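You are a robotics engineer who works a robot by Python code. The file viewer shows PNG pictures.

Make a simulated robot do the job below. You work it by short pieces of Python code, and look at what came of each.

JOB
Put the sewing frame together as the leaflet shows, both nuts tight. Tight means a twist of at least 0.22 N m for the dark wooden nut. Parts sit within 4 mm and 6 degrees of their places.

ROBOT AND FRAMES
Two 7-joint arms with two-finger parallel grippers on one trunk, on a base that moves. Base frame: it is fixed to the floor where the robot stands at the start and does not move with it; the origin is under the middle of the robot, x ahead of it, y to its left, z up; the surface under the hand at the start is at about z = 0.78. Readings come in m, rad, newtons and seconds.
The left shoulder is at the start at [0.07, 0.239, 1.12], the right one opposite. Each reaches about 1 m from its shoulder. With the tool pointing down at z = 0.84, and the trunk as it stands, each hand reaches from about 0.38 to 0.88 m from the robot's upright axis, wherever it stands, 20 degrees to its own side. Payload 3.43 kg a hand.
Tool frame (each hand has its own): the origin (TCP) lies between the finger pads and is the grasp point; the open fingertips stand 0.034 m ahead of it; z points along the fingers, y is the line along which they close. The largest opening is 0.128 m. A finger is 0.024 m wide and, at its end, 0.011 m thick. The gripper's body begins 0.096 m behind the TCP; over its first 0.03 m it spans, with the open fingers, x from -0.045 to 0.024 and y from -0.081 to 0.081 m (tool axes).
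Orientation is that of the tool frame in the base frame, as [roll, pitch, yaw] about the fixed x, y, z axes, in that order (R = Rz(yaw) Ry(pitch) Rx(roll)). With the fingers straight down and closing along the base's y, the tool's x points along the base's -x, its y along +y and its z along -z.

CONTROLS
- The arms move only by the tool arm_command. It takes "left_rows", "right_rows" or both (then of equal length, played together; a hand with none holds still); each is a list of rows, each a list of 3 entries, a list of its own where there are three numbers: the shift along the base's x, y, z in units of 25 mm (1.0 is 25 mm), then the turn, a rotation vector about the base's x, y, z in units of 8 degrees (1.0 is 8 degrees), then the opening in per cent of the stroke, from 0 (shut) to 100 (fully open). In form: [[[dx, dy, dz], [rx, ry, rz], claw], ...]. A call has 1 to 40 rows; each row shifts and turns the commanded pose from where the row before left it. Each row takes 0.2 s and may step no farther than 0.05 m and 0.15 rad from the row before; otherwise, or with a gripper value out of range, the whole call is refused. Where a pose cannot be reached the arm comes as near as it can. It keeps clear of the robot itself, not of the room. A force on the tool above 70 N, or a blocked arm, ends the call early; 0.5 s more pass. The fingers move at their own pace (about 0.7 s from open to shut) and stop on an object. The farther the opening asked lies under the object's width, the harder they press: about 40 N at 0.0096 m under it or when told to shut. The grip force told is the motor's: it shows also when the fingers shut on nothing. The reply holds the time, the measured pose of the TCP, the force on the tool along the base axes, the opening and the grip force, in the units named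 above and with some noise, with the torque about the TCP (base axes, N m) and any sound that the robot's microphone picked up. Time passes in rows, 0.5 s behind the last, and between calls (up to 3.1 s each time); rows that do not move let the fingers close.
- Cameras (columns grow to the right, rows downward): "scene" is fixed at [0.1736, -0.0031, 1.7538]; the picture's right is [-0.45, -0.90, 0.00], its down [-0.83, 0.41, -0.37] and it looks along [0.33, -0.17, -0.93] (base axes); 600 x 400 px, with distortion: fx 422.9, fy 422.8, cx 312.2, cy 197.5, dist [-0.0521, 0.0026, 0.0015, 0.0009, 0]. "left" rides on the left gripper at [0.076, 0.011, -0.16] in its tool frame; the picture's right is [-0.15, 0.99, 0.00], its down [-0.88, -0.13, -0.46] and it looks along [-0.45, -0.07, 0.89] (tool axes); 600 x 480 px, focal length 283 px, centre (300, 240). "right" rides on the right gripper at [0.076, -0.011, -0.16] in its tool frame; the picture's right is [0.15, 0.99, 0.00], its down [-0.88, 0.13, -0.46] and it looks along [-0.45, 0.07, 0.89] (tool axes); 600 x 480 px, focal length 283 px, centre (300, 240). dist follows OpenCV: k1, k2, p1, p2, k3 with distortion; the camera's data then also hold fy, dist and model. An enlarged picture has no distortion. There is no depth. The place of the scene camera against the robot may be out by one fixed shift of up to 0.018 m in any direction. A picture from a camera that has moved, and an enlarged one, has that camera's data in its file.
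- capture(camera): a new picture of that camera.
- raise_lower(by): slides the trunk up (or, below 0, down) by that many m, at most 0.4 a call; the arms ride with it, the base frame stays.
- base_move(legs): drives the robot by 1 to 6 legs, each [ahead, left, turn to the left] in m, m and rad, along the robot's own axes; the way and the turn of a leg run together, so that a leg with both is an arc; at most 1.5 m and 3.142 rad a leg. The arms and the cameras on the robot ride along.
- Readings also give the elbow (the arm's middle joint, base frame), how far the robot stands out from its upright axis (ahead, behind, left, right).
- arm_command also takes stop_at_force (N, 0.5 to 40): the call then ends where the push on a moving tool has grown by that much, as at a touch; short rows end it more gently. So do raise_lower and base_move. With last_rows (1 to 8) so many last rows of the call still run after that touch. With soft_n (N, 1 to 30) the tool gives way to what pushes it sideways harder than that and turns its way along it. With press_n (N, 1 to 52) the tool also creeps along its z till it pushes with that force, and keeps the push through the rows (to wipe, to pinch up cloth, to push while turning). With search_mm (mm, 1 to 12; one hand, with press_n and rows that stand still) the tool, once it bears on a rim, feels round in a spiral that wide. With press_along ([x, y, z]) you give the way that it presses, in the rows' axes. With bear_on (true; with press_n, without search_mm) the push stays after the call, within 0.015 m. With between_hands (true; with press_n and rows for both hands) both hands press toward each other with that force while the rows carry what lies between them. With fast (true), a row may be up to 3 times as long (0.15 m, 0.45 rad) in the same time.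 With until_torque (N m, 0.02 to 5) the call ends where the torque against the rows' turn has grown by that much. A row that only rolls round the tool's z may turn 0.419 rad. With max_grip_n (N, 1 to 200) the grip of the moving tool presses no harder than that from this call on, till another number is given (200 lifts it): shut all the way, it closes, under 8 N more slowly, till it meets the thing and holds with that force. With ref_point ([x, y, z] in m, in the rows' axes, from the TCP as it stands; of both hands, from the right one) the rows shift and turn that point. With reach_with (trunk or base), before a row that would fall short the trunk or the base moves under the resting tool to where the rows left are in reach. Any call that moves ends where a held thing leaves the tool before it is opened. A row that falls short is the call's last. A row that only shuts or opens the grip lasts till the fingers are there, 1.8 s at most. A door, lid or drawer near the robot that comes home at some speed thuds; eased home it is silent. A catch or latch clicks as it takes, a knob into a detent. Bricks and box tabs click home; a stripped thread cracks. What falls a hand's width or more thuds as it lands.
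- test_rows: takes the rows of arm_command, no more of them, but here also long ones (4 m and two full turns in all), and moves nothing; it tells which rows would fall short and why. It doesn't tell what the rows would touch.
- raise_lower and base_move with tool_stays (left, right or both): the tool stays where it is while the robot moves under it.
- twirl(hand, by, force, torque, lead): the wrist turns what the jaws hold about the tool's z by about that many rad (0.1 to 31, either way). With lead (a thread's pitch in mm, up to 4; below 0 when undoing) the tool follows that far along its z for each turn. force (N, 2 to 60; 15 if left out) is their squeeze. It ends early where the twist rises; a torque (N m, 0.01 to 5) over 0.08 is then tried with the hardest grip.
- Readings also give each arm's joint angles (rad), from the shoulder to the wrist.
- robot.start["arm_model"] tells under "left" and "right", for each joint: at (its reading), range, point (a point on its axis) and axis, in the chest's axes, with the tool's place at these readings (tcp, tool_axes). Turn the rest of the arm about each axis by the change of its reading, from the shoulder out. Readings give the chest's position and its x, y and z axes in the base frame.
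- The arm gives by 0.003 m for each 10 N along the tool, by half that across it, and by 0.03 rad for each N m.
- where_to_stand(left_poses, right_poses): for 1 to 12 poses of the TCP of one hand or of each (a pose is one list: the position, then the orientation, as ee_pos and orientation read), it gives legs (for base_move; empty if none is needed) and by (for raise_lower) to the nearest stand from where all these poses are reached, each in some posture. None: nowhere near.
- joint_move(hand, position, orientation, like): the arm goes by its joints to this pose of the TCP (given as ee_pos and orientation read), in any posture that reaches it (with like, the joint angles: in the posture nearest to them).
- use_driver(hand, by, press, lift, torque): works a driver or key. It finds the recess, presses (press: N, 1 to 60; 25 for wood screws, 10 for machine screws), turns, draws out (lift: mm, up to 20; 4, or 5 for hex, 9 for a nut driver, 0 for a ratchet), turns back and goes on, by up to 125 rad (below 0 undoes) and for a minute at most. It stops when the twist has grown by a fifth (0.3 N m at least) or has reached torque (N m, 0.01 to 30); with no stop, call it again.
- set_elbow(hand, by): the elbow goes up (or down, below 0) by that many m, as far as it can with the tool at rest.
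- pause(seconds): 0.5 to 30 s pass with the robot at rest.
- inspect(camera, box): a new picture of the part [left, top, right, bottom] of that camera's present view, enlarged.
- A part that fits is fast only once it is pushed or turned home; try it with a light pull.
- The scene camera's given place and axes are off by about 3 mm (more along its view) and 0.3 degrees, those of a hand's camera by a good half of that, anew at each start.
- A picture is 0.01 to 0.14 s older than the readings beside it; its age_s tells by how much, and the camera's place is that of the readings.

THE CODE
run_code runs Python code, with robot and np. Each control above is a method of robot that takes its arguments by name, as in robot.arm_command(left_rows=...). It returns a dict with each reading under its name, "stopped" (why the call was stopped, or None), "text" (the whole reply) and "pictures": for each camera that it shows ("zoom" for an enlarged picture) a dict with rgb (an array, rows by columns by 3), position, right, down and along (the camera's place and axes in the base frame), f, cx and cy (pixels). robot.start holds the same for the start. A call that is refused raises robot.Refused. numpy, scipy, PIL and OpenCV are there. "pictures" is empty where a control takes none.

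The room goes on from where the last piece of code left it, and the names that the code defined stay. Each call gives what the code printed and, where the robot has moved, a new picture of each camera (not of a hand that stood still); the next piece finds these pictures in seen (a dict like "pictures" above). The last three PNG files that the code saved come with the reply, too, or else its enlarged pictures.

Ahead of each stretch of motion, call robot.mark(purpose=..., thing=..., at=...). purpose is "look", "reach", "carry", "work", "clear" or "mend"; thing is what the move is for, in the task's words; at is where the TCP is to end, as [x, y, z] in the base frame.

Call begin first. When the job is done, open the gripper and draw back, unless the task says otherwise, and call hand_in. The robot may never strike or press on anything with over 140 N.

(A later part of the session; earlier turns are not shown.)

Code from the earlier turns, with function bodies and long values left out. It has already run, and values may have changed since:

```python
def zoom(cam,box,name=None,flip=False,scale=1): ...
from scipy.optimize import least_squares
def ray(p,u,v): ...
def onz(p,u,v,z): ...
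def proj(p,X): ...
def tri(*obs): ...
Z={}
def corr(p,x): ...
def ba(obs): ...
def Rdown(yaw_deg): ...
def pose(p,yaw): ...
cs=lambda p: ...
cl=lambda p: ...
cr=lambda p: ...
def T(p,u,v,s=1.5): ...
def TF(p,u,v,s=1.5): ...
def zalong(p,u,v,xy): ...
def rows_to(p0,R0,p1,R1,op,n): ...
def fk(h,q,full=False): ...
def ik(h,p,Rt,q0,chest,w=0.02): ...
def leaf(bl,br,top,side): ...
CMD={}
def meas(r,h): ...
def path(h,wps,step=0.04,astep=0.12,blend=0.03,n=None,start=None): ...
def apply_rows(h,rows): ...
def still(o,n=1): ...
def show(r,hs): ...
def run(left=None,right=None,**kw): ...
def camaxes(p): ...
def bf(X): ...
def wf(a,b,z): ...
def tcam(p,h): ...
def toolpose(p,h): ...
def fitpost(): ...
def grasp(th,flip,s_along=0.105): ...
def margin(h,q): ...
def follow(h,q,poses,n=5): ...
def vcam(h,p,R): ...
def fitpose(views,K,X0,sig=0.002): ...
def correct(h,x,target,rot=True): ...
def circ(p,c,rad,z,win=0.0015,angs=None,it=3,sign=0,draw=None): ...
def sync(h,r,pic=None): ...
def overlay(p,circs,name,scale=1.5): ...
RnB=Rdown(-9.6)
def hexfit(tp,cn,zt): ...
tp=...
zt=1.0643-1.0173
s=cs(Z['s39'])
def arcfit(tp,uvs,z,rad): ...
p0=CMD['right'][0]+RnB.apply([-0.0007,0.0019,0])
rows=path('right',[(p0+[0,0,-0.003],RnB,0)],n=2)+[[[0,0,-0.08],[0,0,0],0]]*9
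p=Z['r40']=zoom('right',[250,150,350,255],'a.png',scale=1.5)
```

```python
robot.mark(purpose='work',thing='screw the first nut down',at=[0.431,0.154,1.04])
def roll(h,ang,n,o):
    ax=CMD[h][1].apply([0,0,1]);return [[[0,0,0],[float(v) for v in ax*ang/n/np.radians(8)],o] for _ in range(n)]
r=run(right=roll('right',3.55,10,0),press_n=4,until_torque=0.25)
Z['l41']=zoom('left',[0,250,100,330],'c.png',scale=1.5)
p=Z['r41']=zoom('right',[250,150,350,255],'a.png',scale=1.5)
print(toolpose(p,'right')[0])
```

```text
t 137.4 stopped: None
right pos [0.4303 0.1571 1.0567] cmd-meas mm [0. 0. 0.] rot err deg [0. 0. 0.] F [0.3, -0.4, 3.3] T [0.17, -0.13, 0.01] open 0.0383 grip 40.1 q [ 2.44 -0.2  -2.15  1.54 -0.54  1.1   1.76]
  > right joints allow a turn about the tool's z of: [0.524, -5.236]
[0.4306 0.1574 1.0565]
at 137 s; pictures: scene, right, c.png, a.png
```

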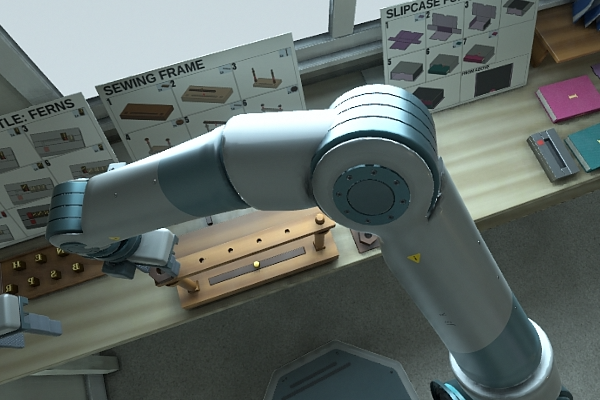

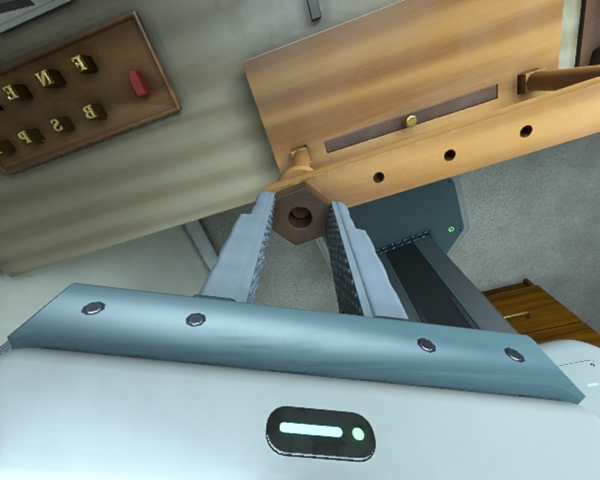

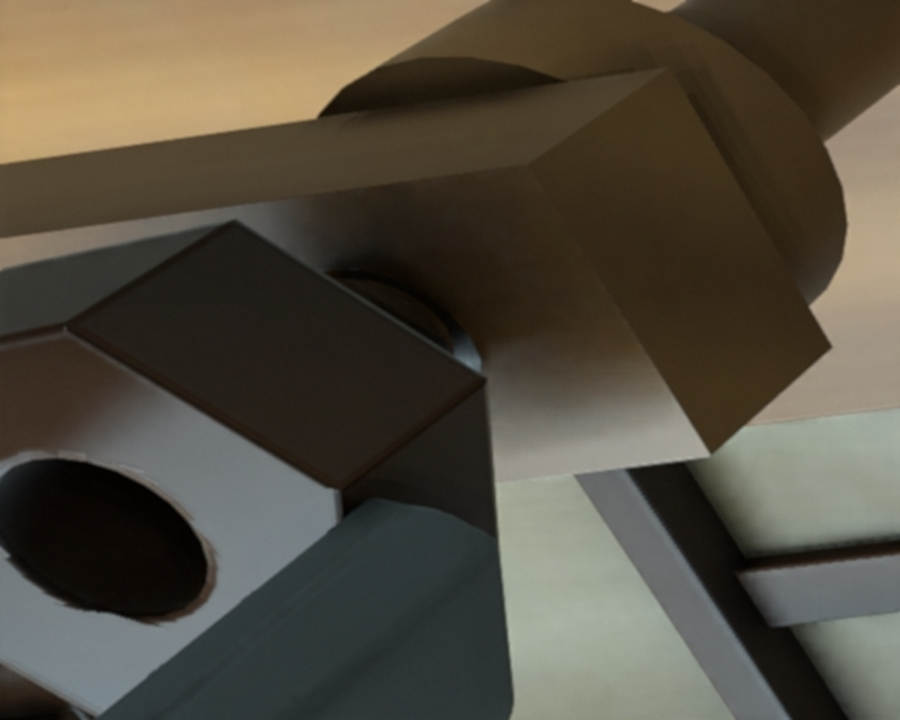

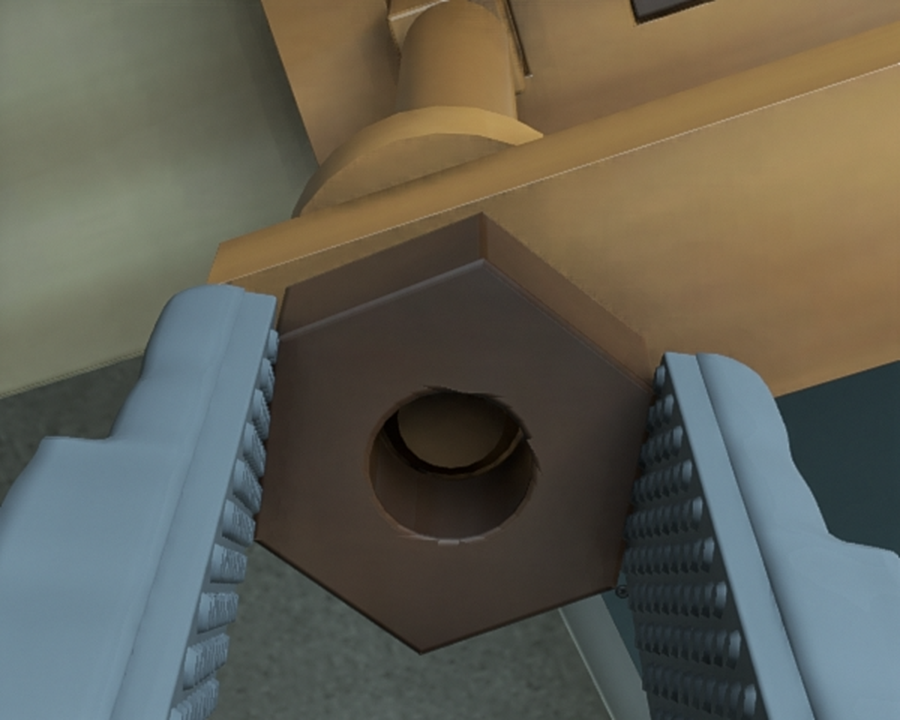

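```python
r=robot.twirl(hand='right',by=12.6,force=20,lead=4,torque=0.3)
CMD['right']=[*meas(r,'right'),r['right_opening']/0.128*100];show(r,['right'])
Z['l42']=zoom('left',[0,250,100,330],'c.png',scale=1.5)
p=Z['r42']=zoom('right',[250,150,350,255],'a.png',scale=1.5)
print(toolpose(p,'right')[0],r['right_orientation'])
```

```text
t 189.7 stopped: None
right pos [0.4298 0.1552 1.0508] cmd-meas mm [0. 0. 0.] rot err deg [0. 0. 0.] F [0.8, 0.1, 0.9] T [-0.02, -0.05, -0.01] open 0.0588 grip 0.0 q [ 1.96 -0.05 -1.57  1.56 -1.18  1.55  2.21]
  > fingers rolled: 12.601
  > strokes: 5
[0.4309 0.1566 1.0507] [-3.134, 0.005, -0.607]
at 190 s; pictures: scene, right, c.png, a.png
```

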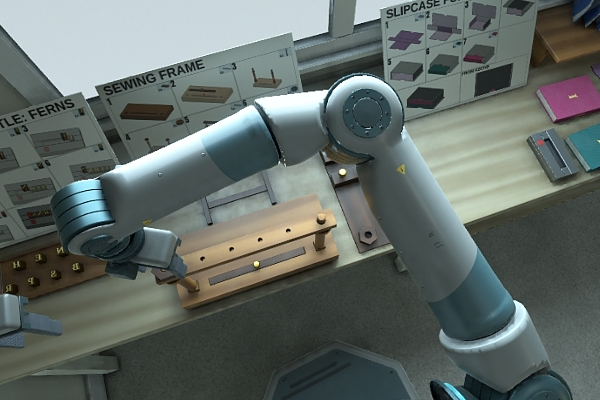

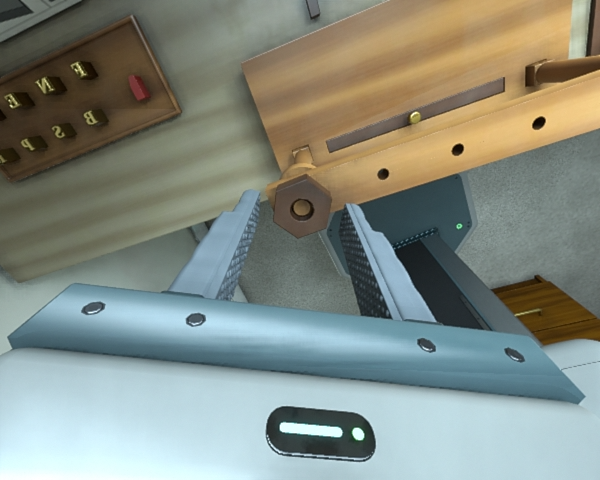

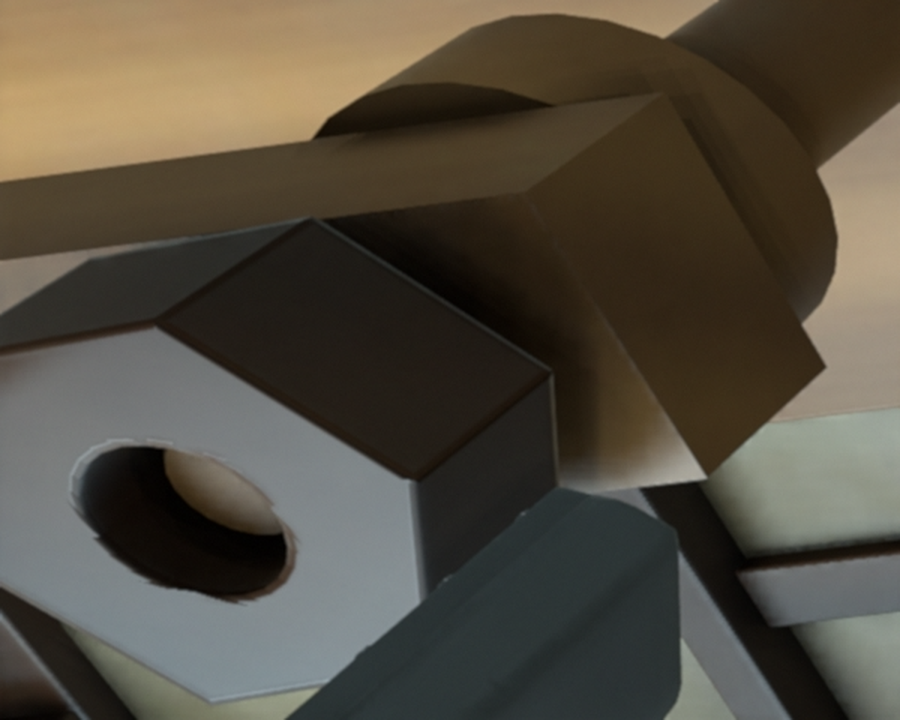

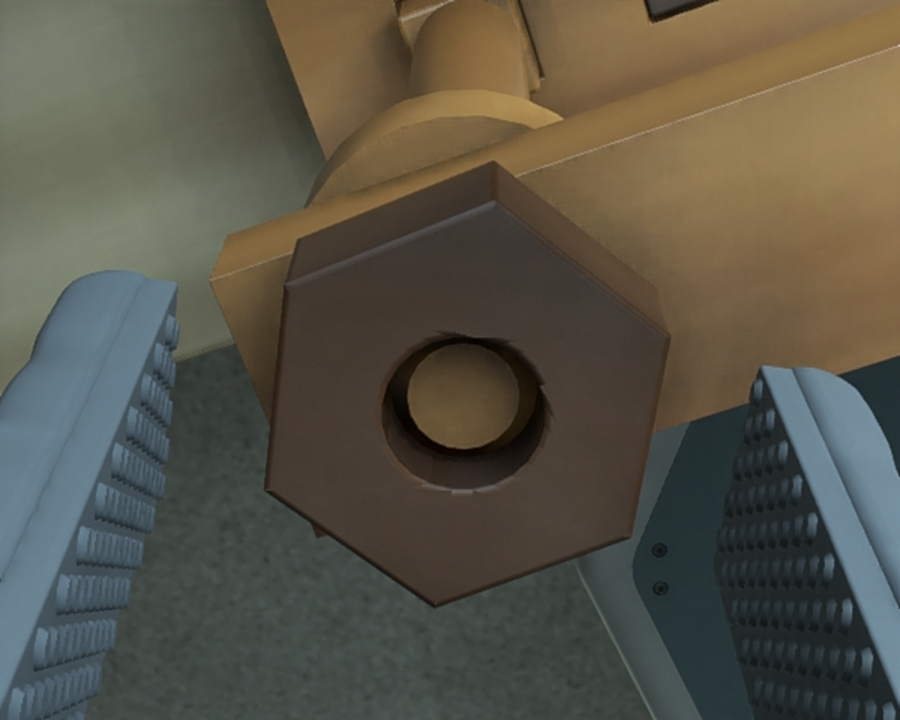

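```python
tp=tcam(p,'right')
def nutpose(tp,cn):
    c,rad,ang=hexfit(tp,cn,0.0225);z=(0.0225+0.16)*0.02198/rad-0.16
    return hexfit(tp,cn,z)
c,rad,ang=nutpose(tp,[(495,201),(671,337),(631,537),(437,607),(264,489),(285,286)]);print(c,rad,ang)
print('post top',zalong(*T(tp,463,396),c[:2]))
for k in ('r40','r41'):
    print(k,zalong(*T(tcam(Z[k],'right'),*{'r40':(452,455),'r41':(455,467)}[k]),[0.0003-0.00595,0.0005]))
```

```text
[0.0061 0.0009 0.0228] 0.02197999999999999 -0.7521775303302648
post top [0.0061 0.0009 0.0282]
r40 [-0.0055  0.0015  0.0403]
r41 [-0.0054  0.0018  0.0368]
at 190 s; pictures: none, as the robot has not moved
```

```python
Z['s42']=zoom('scene',[290,205,356,260],'b.png',scale=1.5)
p0=CMD['right'][0]+CMD['right'][1].apply([0.0027,0.0005,0.0012])
o=CMD['right'][2]
r=run(right=path('right',[(p0,CMD['right'][1],o)],n=2))
r=robot.twirl(hand='right',by=20,force=20,lead=4,torque=0.32)
CMD['right']=[*meas(r,'right'),r['right_opening']/0.128*100];show(r,['right'])
Z['l43']=zoom('left',[0,250,100,330],'c.png',scale=1.5)
p=Z['r43']=zoom('right',[250,150,350,255],'a.png',scale=1.5)
print(toolpose(p,'right')[0],r['right_orientation'])
```

```text
t 190.5 stopped: None
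right pos [0.4318 0.1539 1.051 ] cmd-meas mm [-0.1 -0.6 -1.4] rot err deg [-0.  0. -0.] F [-1.4, 0.3, -0.4] T [0.02, 0.03, -0.04] open 0.0588 grip 0.1 q [ 1.96 -0.04 -1.57  1.55 -1.18  1.55  2.2 ]
  > right joints allow a turn about the tool's z of: [1.222, -5.236]
t 235.0 stopped: the twist at the wrist rose to the torque asked for
right pos [0.4313 0.1537 1.0445] cmd-meas mm [0. 0. 0.] rot err deg [0. 0. 0.] F [-0.1, -0.1, -1.2] T [0.01, -0.02, -0.03] open 0.0603 grip 0.1 q [ 1.85 -0.05 -1.46  1.56 -1.29  1.66  1.04]
  > fingers rolled: 8.884
  > strokes: 5
  > stopped: the twist at the wrist rose to the torque asked for
[0.431  0.1548 1.0451] [-3.132, 0.001, 0.593]
at 235 s; pictures: scene, right, b.png, c.png, a.png
```

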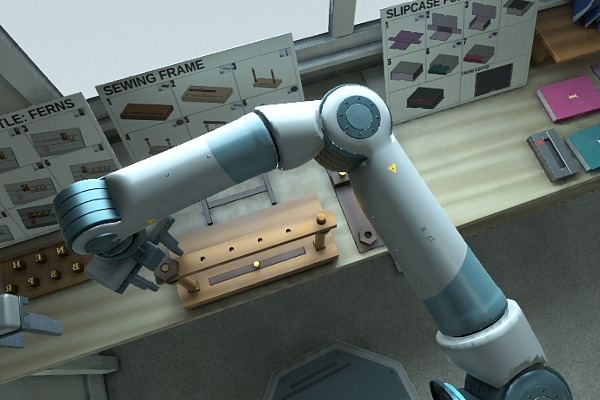

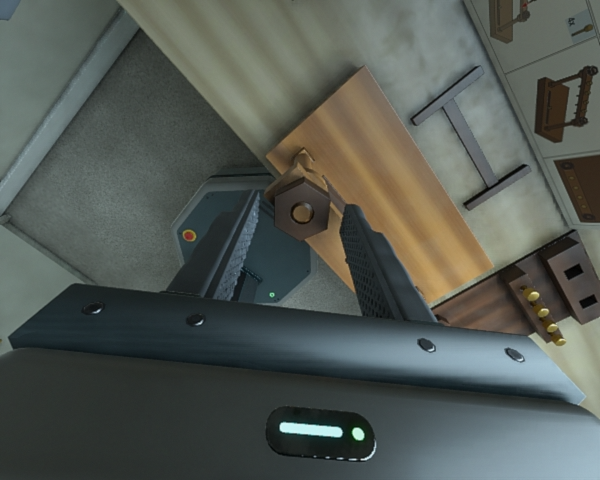

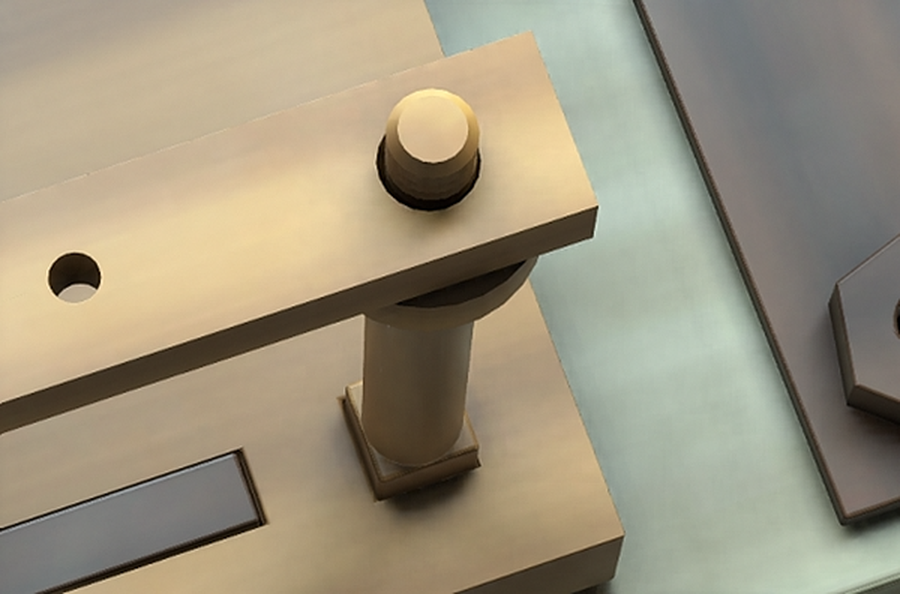

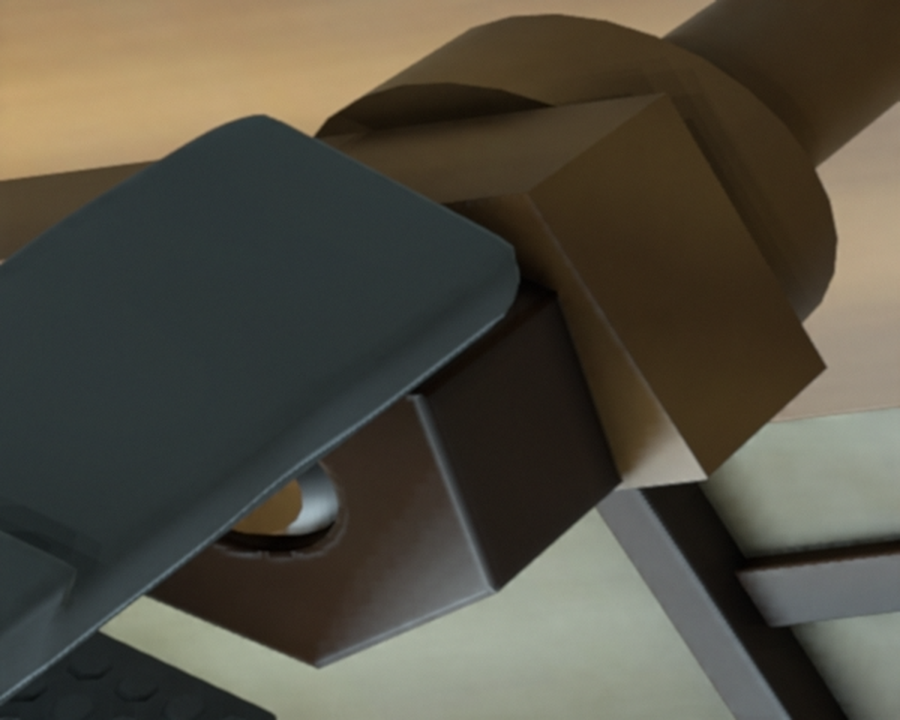

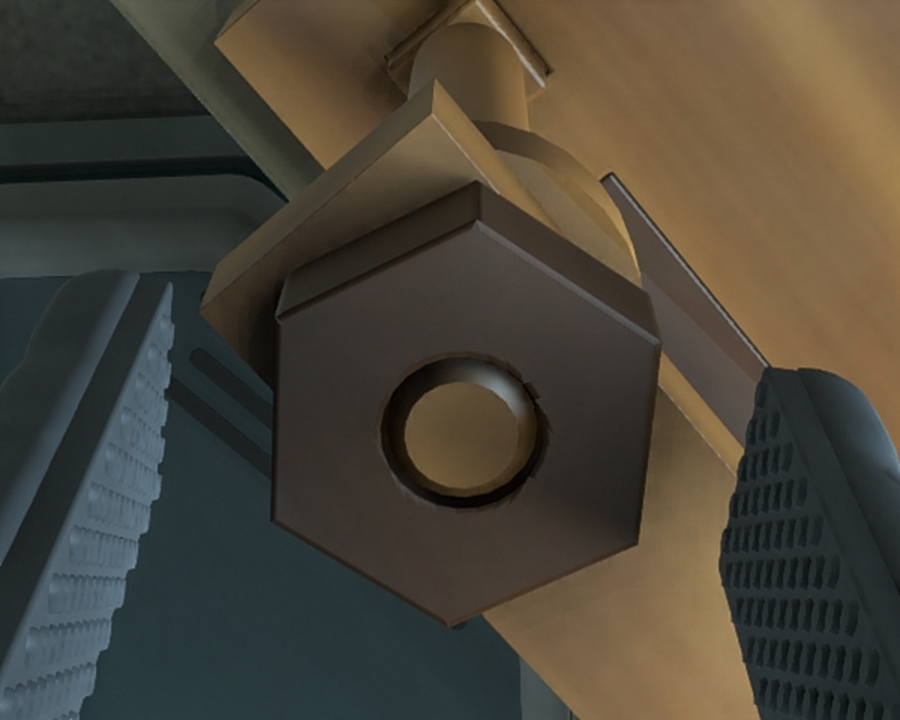

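```python
tp=tcam(p,'right');print(hexfit(tp,[(477,221),(661,346),(638,545),(450,628),(272,520),(277,319)],0.0245))
robot.mark(purpose='clear',thing='first nut',at=[0.43,0.14,1.085])
p0,R0,o=CMD['right'];NA=np.array([0.3692,-0.2505,0]);RnA=Rdown(-18.5)
y0=np.degrees(R0.as_euler('xyz')[2])-180;print(y0)
rows=path('right',[(p0+[0,0,0.045],R0,46),([0.40,-0.06,1.095],Rdown(-70),46),([0.375,-0.255,1.085],RnA,46),(NA+[0,-0.01,0.96],RnA,46),(NA+[0,0,0.868],RnA,46)],step=0.04,astep=0.125,blend=0.022)
t=robot.test_rows(right_rows=rows+[[[0,0,-1.3],[0,0,0],40]])['text'];print(len(rows),t)
if 'every row' in t:
    robot.mark(purpose='reach',thing='second nut',at=[0.3692,-0.2505,0.834])
    r=run(right=rows)
    p=Z['r44']=zoom('right',[230,150,370,262],'a.png',scale=1.5)
    tp=tcam(p,'right');sync('right',r,p)
    Z['l44']=zoom('left',[0,250,100,330],'b.png',scale=1.5)
    Z['s44']=zoom('scene',[135,245,201,295],'c.png',scale=1.5)
```

```text
(array([0.0033, 0.0012, 0.0245]), np.float64(0.02213928962709985), np.float64(-4.694162382648862))
-146.02360274874218
26 every row is in reach
t 241.2 stopped: None
right pos [ 0.3667 -0.2519  0.8683] cmd-meas mm [ 2.5  1.4 -0.3] rot err deg [-0.08 -0.34 -0.02] F [0.1, -0.2, -0.1] T [0.01, 0.0, 0.0] open 0.0591 grip 0.0 q [ 1.55  0.98 -1.58  2.38 -1.6   1.56 -1.42]
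  > right joints allow a turn about the tool's z of: [4.363, -1.571]
sync right [-1.3 -0.6 -0.1] [ 0.11  0.28 -0.02]
at 241 s; pictures: scene, right, a.png, b.png, c.png
```

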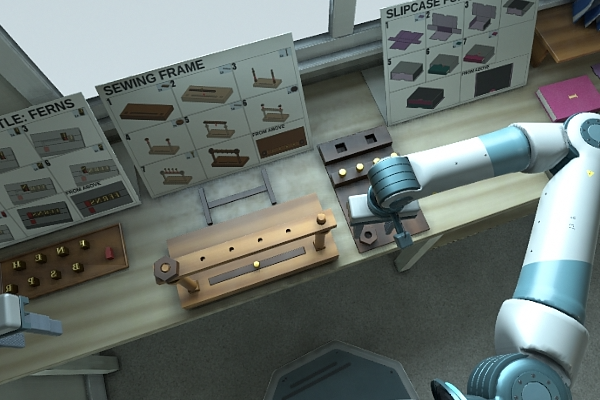

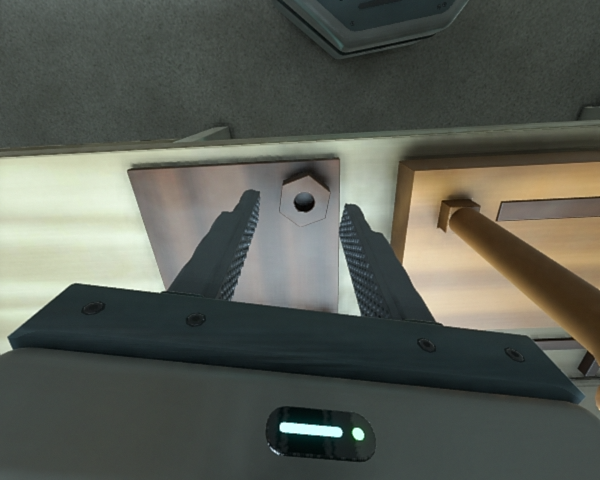

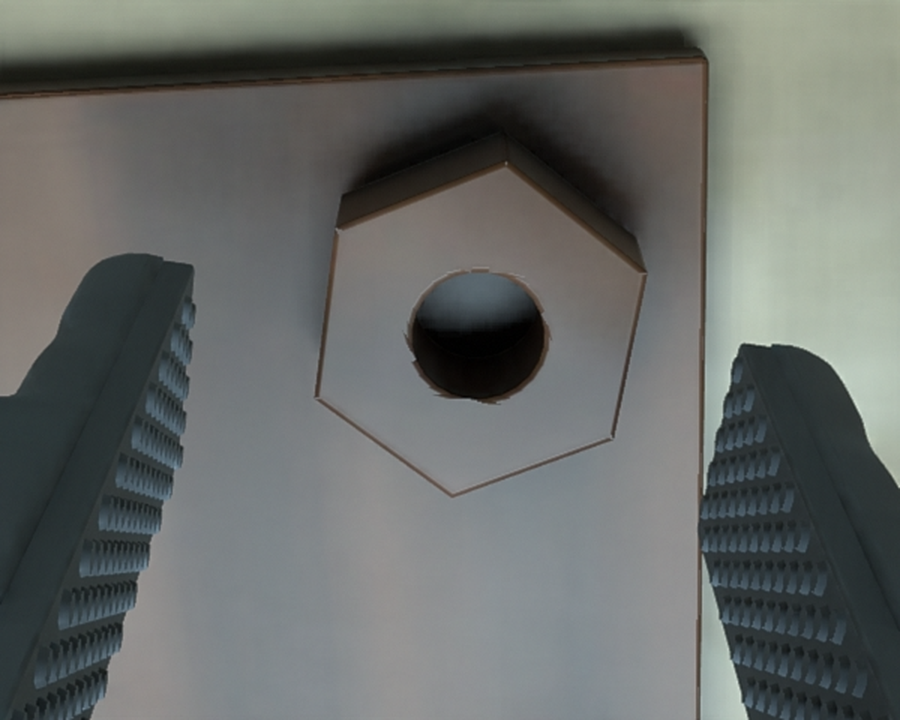

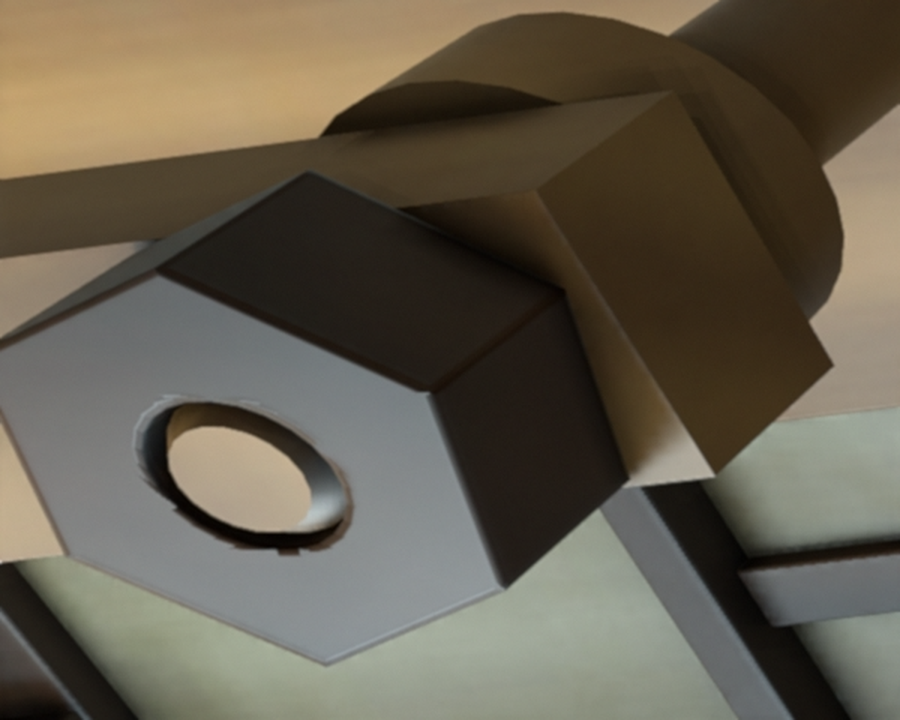

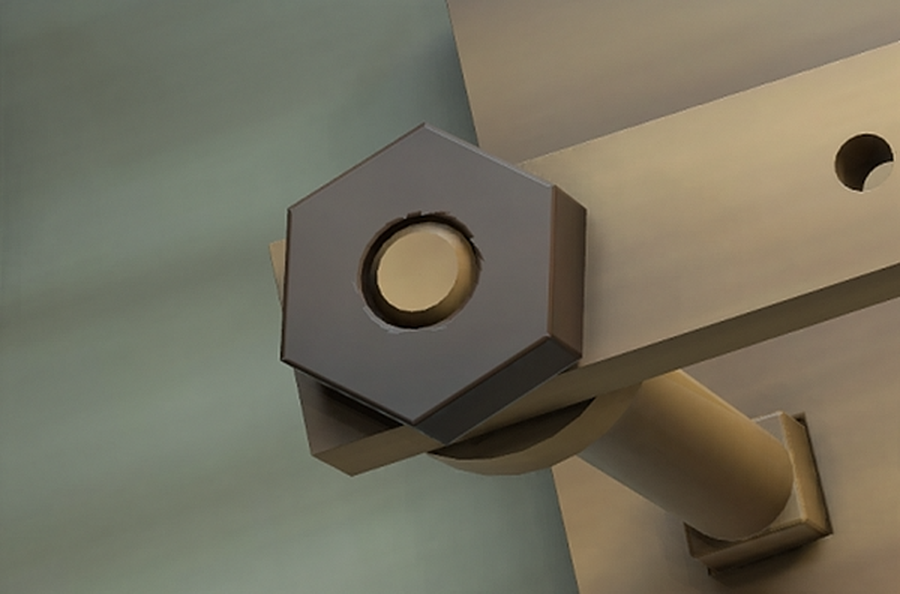

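```python
s=cs(Z['s44']);l=Z['l44']
print('bar top corner',tri(T(s,312,455),T(l,538,190)))
print('nut bottom corner',tri(T(s,446,447),T(l,309,171)),'nut top corner',tri(T(s,414,425),T(l,158,272)),tri(T(s,280,360),T(l,430,393)))
zt=CMD['right'][0][2]-0.8115
c,rad,ang=hexfit(tp,[(507,162),(647,272),(613,439),(453,497),(315,398),(336,229)],zt);print(c,rad,ang)
```

```text
bar top corner (array([0.4153, 0.1787, 1.0031]), [1.22, 1.22])
nut bottom corner (array([0.4075, 0.1603, 1.0038]), [1.11, 1.11]) nut top corner (array([0.4078, 0.1599, 1.0192]), [1.04, 1.04]) (array([0.4255, 0.1743, 1.0193]), [1.2, 1.2])
[0.0005 0.0039 0.0564] 0.022280664583238168 -0.23720678933193845
at 241 s; pictures: none, as the robot has not moved
```

```python
p0=CMD['right'][0]+RnA.apply([-0.0025,0.0033,0])
r=run(right=path('right',[([p0[0],p0[1],0.8338],RnA,39)],step=0.02)+still(0,1))
if 0.035<r['right_opening']<0.041:
    p=zoom('right',[230,160,370,272],'b.png',scale=1.5);tp=tcam(p,'right')
    print('nut in hand',circ(tp,[0.003,0.0004],0.0088,0.0225,win=0.002,it=5))
    p0=CMD['right'][0];TR=np.array([0.3937,-0.1343,0])+RnA.apply([-0.003,0,0])+[0.001,0,0]
    rows=path('right',[(p0+[0,-0.006,0.12],RnA,0),([0.376,-0.245,1.088],RnA,0),(TR+[-0.003,-0.02,1.09],RnA,0),(TR+[0,0,1.084],RnA,0),(TR+[0,0,1.066],RnA,0)],step=0.034,blend=0.025)
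    t=robot.test_rows(right_rows=rows)['text'];print(len(rows),t)
    if 'every row' in t:
        robot.mark(purpose='carry',thing='second nut onto the right post',at=[float(TR[0]),float(TR[1]),1.059])
        r=run(right=rows)
        p=Z['r45']=zoom('right',[250,150,350,255],'a.png',scale=1.5)
        Z['s45']=zoom('scene',[290,192,356,242],'b.png',scale=1.5)
        tp=tcam(p,'right');print(toolpose(p,'right')[0])
```

```text
t 243.1 stopped: None
right pos [ 0.3702 -0.2476  0.835 ] cmd-meas mm [ 1.1 -1.2 -1.2] rot err deg [ 0.3   0.08 -0.02] F [0.0, 0.0, 0.6] T [-0.01, 0.01, 0.01] open 0.0387 grip 40.1 q [ 1.48  0.97 -1.61  2.37 -1.7   1.53 -1.41]
  > right joints allow a turn about the tool's z of: [4.363, -1.571]
nut in hand (array([0.003 , 0.0005, 0.0225]), np.float64(0.00887601444578093), 0.04980321040109776)
13 every row is in reach
t 246.3 stopped: None
right pos [ 0.3971 -0.1349  1.0663] cmd-meas mm [ 0.4 -0.4 -0.3] rot err deg [ 0.3   0.08 -0.02] F [-0.1, 0.4, -0.4] T [-0.04, 0.02, 0.0] open 0.0387 grip 39.8 q [ 1.89  0.63 -1.41  2.12 -1.17  1.73 -1.27]
  > right joints allow a turn about the tool's z of: [4.887, -1.745]
[ 0.399  -0.1329  1.0657]
at 246 s; pictures: scene, right, a.png, b.png
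```

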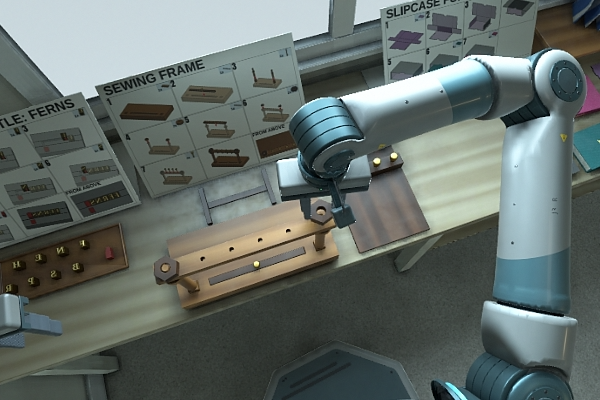

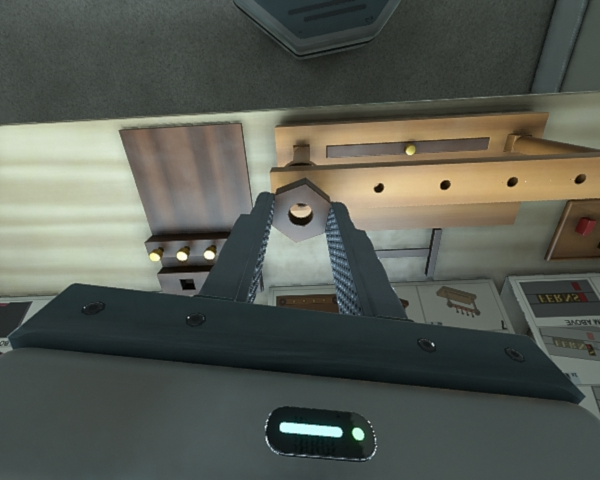

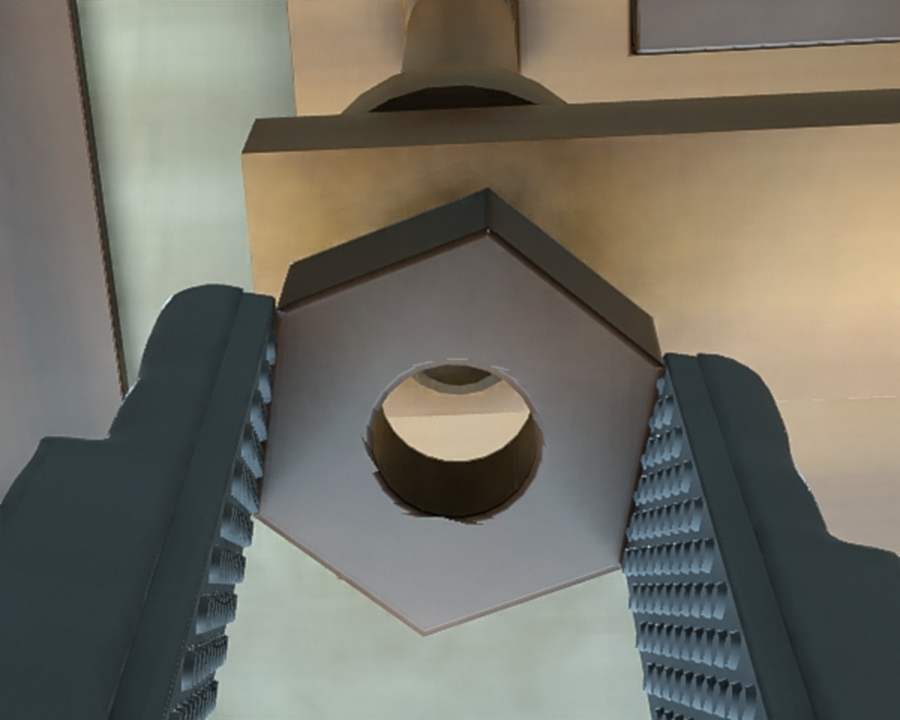

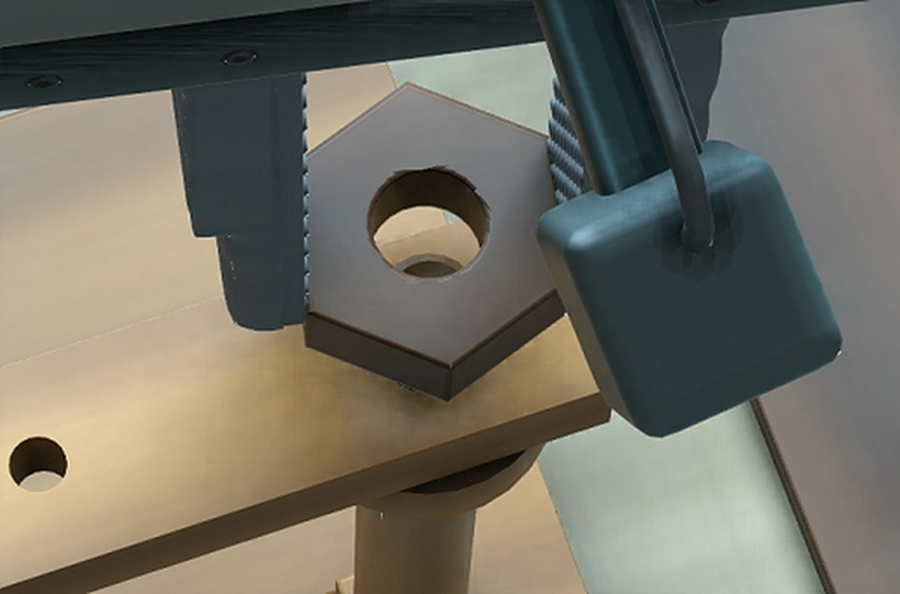

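```python
zt=1.066-1.0173
print('nut',hexfit(tp,[(488,232),(663,367),(622,567),(424,636),(254,514),(277,312)],0.0225))
print(arcfit(tp,[(426,374),(443,383),(463,386),(489,376)],zt,0.00595),arcfit(tp,[(414,376),(438,390),(463,394),(482,391),(499,381)],zt+0.002,0.008))
s=cs(Z['s45'])
for z in (1.041,1.0435): print('nut scene',bf(circ(s,onz(*T(s,429,222),z),0.0088,z,win=0.0008)[0]))
X=np.array([bf(onz(*T(s,*uv),1.0153)) for uv in [(394,268),(412,257),(432,254),(450,257),(463,264)]])[:,:2]
print('post scene',least_squares(lambda c:np.linalg.norm(X-c,axis=1)-8,[0,-143.5]).x)
```

```text
nut (array([0.003 , 0.0004, 0.0225]), np.float64(0.022187715322308777), np.float64(0.008174637164695669))
(array([0.0055, 0.0006]), array([-0.04, -0.01,  0.08, -0.05])) (array([0.0059, 0.0007]), array([-0.07,  0.  ,  0.07,  0.1 , -0.14]))
nut scene [   3.9 -144.6 1041. ]
nut scene [   3.1 -144.3 1043.5]
post scene [  -0.0668 -144.2606]
at 246 s; pictures: none, as the robot has not moved
```

```python
p0=CMD['right'][0]+RnA.apply([0.0029,0.0002,0])
rows=path('right',[(p0+[0,0,-0.002],RnA,0)],n=3)+[[[0,0,-0.08],[0,0,0],0]]*8
r=run(right=rows,stop_at_force=4)
p=Z['r46']=zoom('right',[250,150,350,255],'a.png',scale=1.5)
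Z['s46']=zoom('scene',[290,192,356,242],'b.png',scale=1.5)
print(toolpose(p,'right')[0])
```

```text
t 248.4 stopped: stopped in row 8 (right hand): the force on the tool changed by as much as was asked; the commanded pose now lies on the row's line, as far along as the tool got
right pos [ 0.395  -0.1338  1.0588] cmd-meas mm [0. 0. 0.] rot err deg [0. 0. 0.] F [0.4, -0.3, 0.5] T [-0.23, 0.02, -0.01] open 0.0387 grip 40.4 q [ 1.89  0.63 -1.43  2.14 -1.17  1.71 -1.26]
  > right joints allow a turn about the tool's z of: [4.887, -1.745]
  > stopped in row 8 (right hand): the force on the tool changed by as much as was asked; the commanded pose now lies on the row's line, as far along as the tool got
[ 0.3963 -0.1328  1.0584]
at 248 s; pictures: scene, right, a.png, b.png
```

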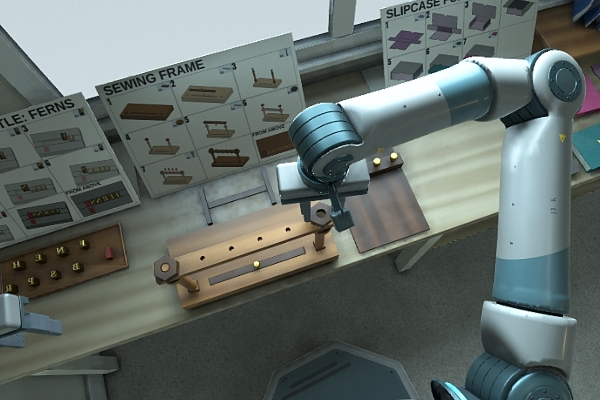

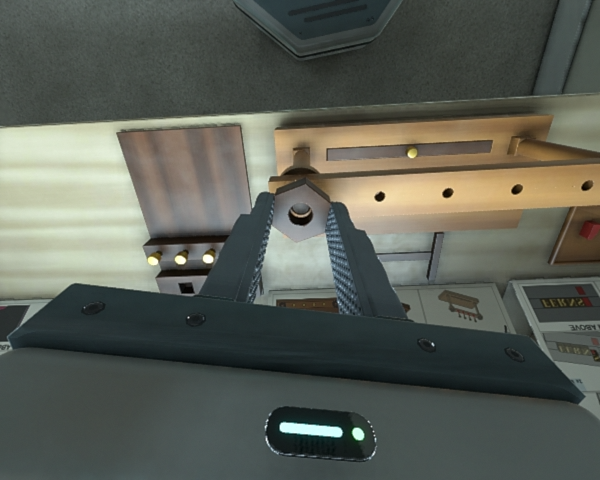

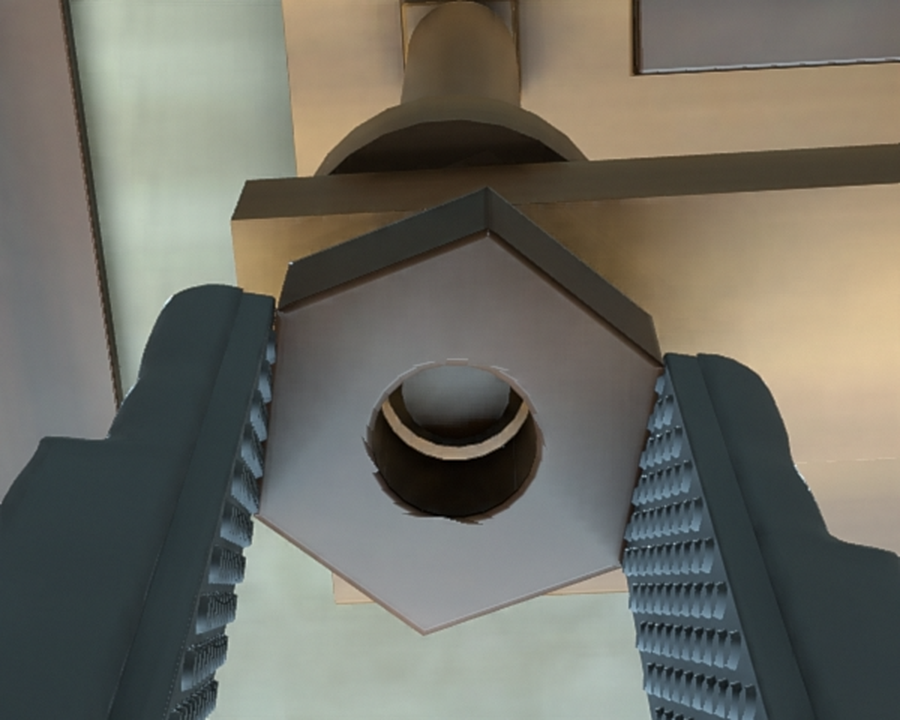

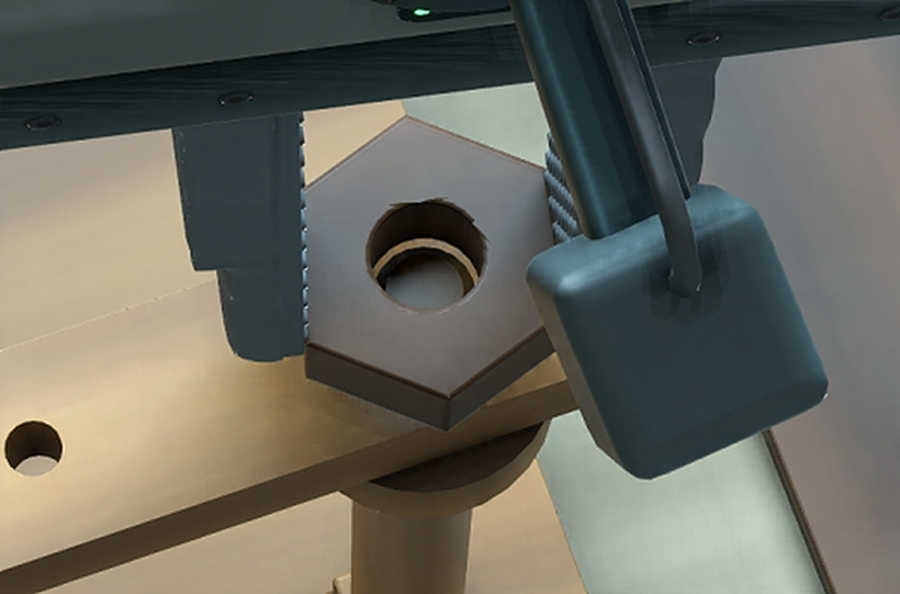

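```python
robot.mark(purpose='work',thing='screw the second nut down',at=[0.395,-0.134,1.043])
r=run(right=roll('right',3.55,10,0),press_n=4,until_torque=0.25)
p=Z['r47']=zoom('right',[250,150,350,255],'a.png',scale=1.5)
Z['s47']=zoom('scene',[265,192,356,260],'b.png',scale=1.5)
print(toolpose(p,'right')[0])
```

```text
t 251.5 stopped: None
right pos [ 0.3956 -0.1329  1.057 ] cmd-meas mm [0. 0. 0.] rot err deg [0. 0. 0.] F [0.3, 0.4, 1.5] T [0.21, 0.16, 0.03] open 0.0387 grip 39.6 q [ 2.21  0.61 -1.83  2.13 -1.06  1.42  2.14]
  > right joints allow a turn about the tool's z of: [1.396, -5.411]
[ 0.3963 -0.1315  1.0558]
at 252 s; pictures: scene, right, a.png, b.png
```

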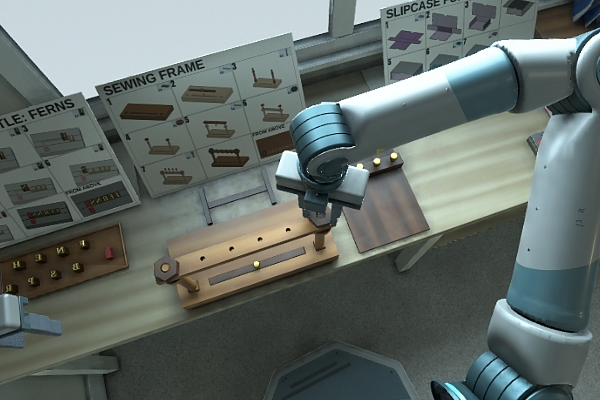

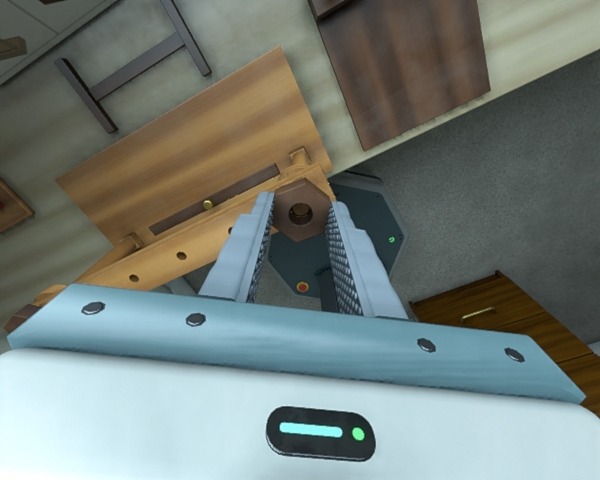

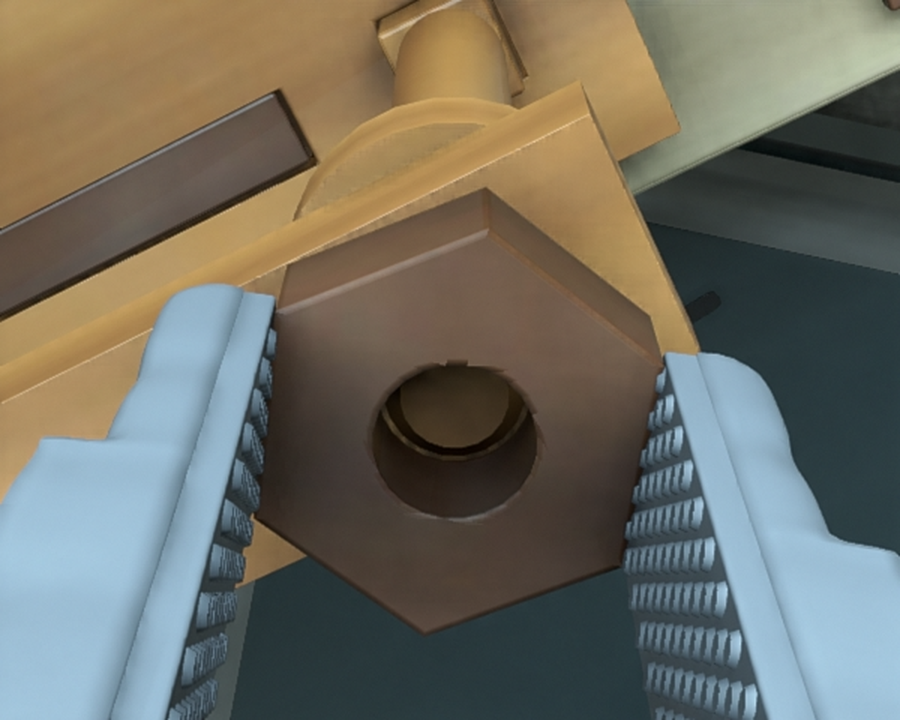

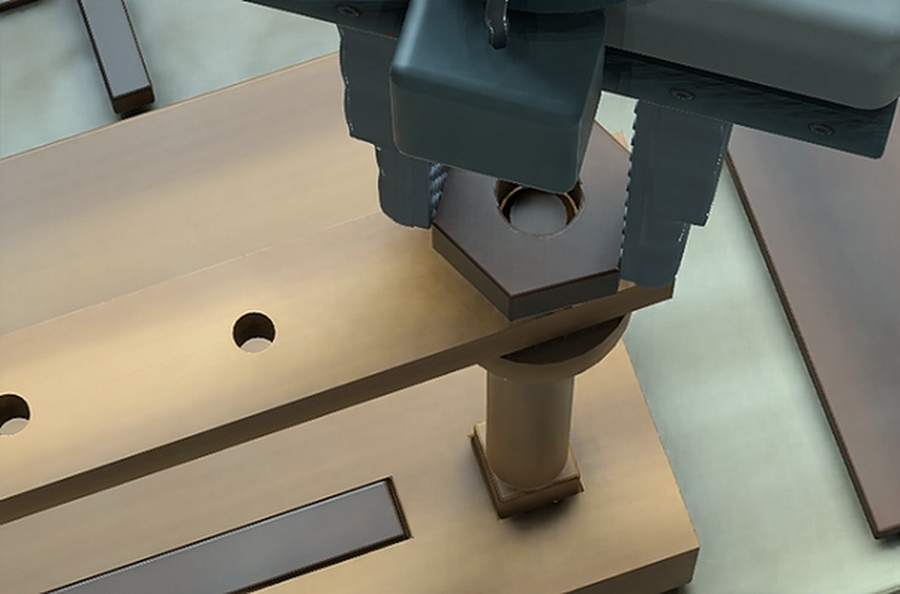

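```python
r=robot.twirl(hand='right',by=28,force=20,lead=4,torque=0.32)
CMD['right']=[*meas(r,'right'),r['right_opening']/0.128*100];show(r,['right'])
p=Z['r48']=zoom('right',[250,150,350,255],'a.png',scale=1.5)
Z['s48']=zoom('scene',[265,192,356,260],'b.png',scale=1.5)
Z['l48']=zoom('left',[0,250,100,330],'c.png',scale=1.5)
print(toolpose(p,'right')[0],r['right_orientation'])
```

```text
t 315.4 stopped: None
right pos [ 0.3951 -0.1331  1.0479] cmd-meas mm [0. 0. 0.] rot err deg [0. 0. 0.] F [1.2, 0.4, -1.0] T [0.0, 0.0, 0.0] open 0.0603 grip 0.1 q [ 2.48  0.49 -2.21  2.14 -0.91  1.14  3.01]
  > fingers rolled: 16.755
  > strokes: 6
[ 0.396  -0.1311  1.0477] [3.132, -0.014, -1.773]
at 315 s; pictures: scene, right, a.png, b.png, c.png
```

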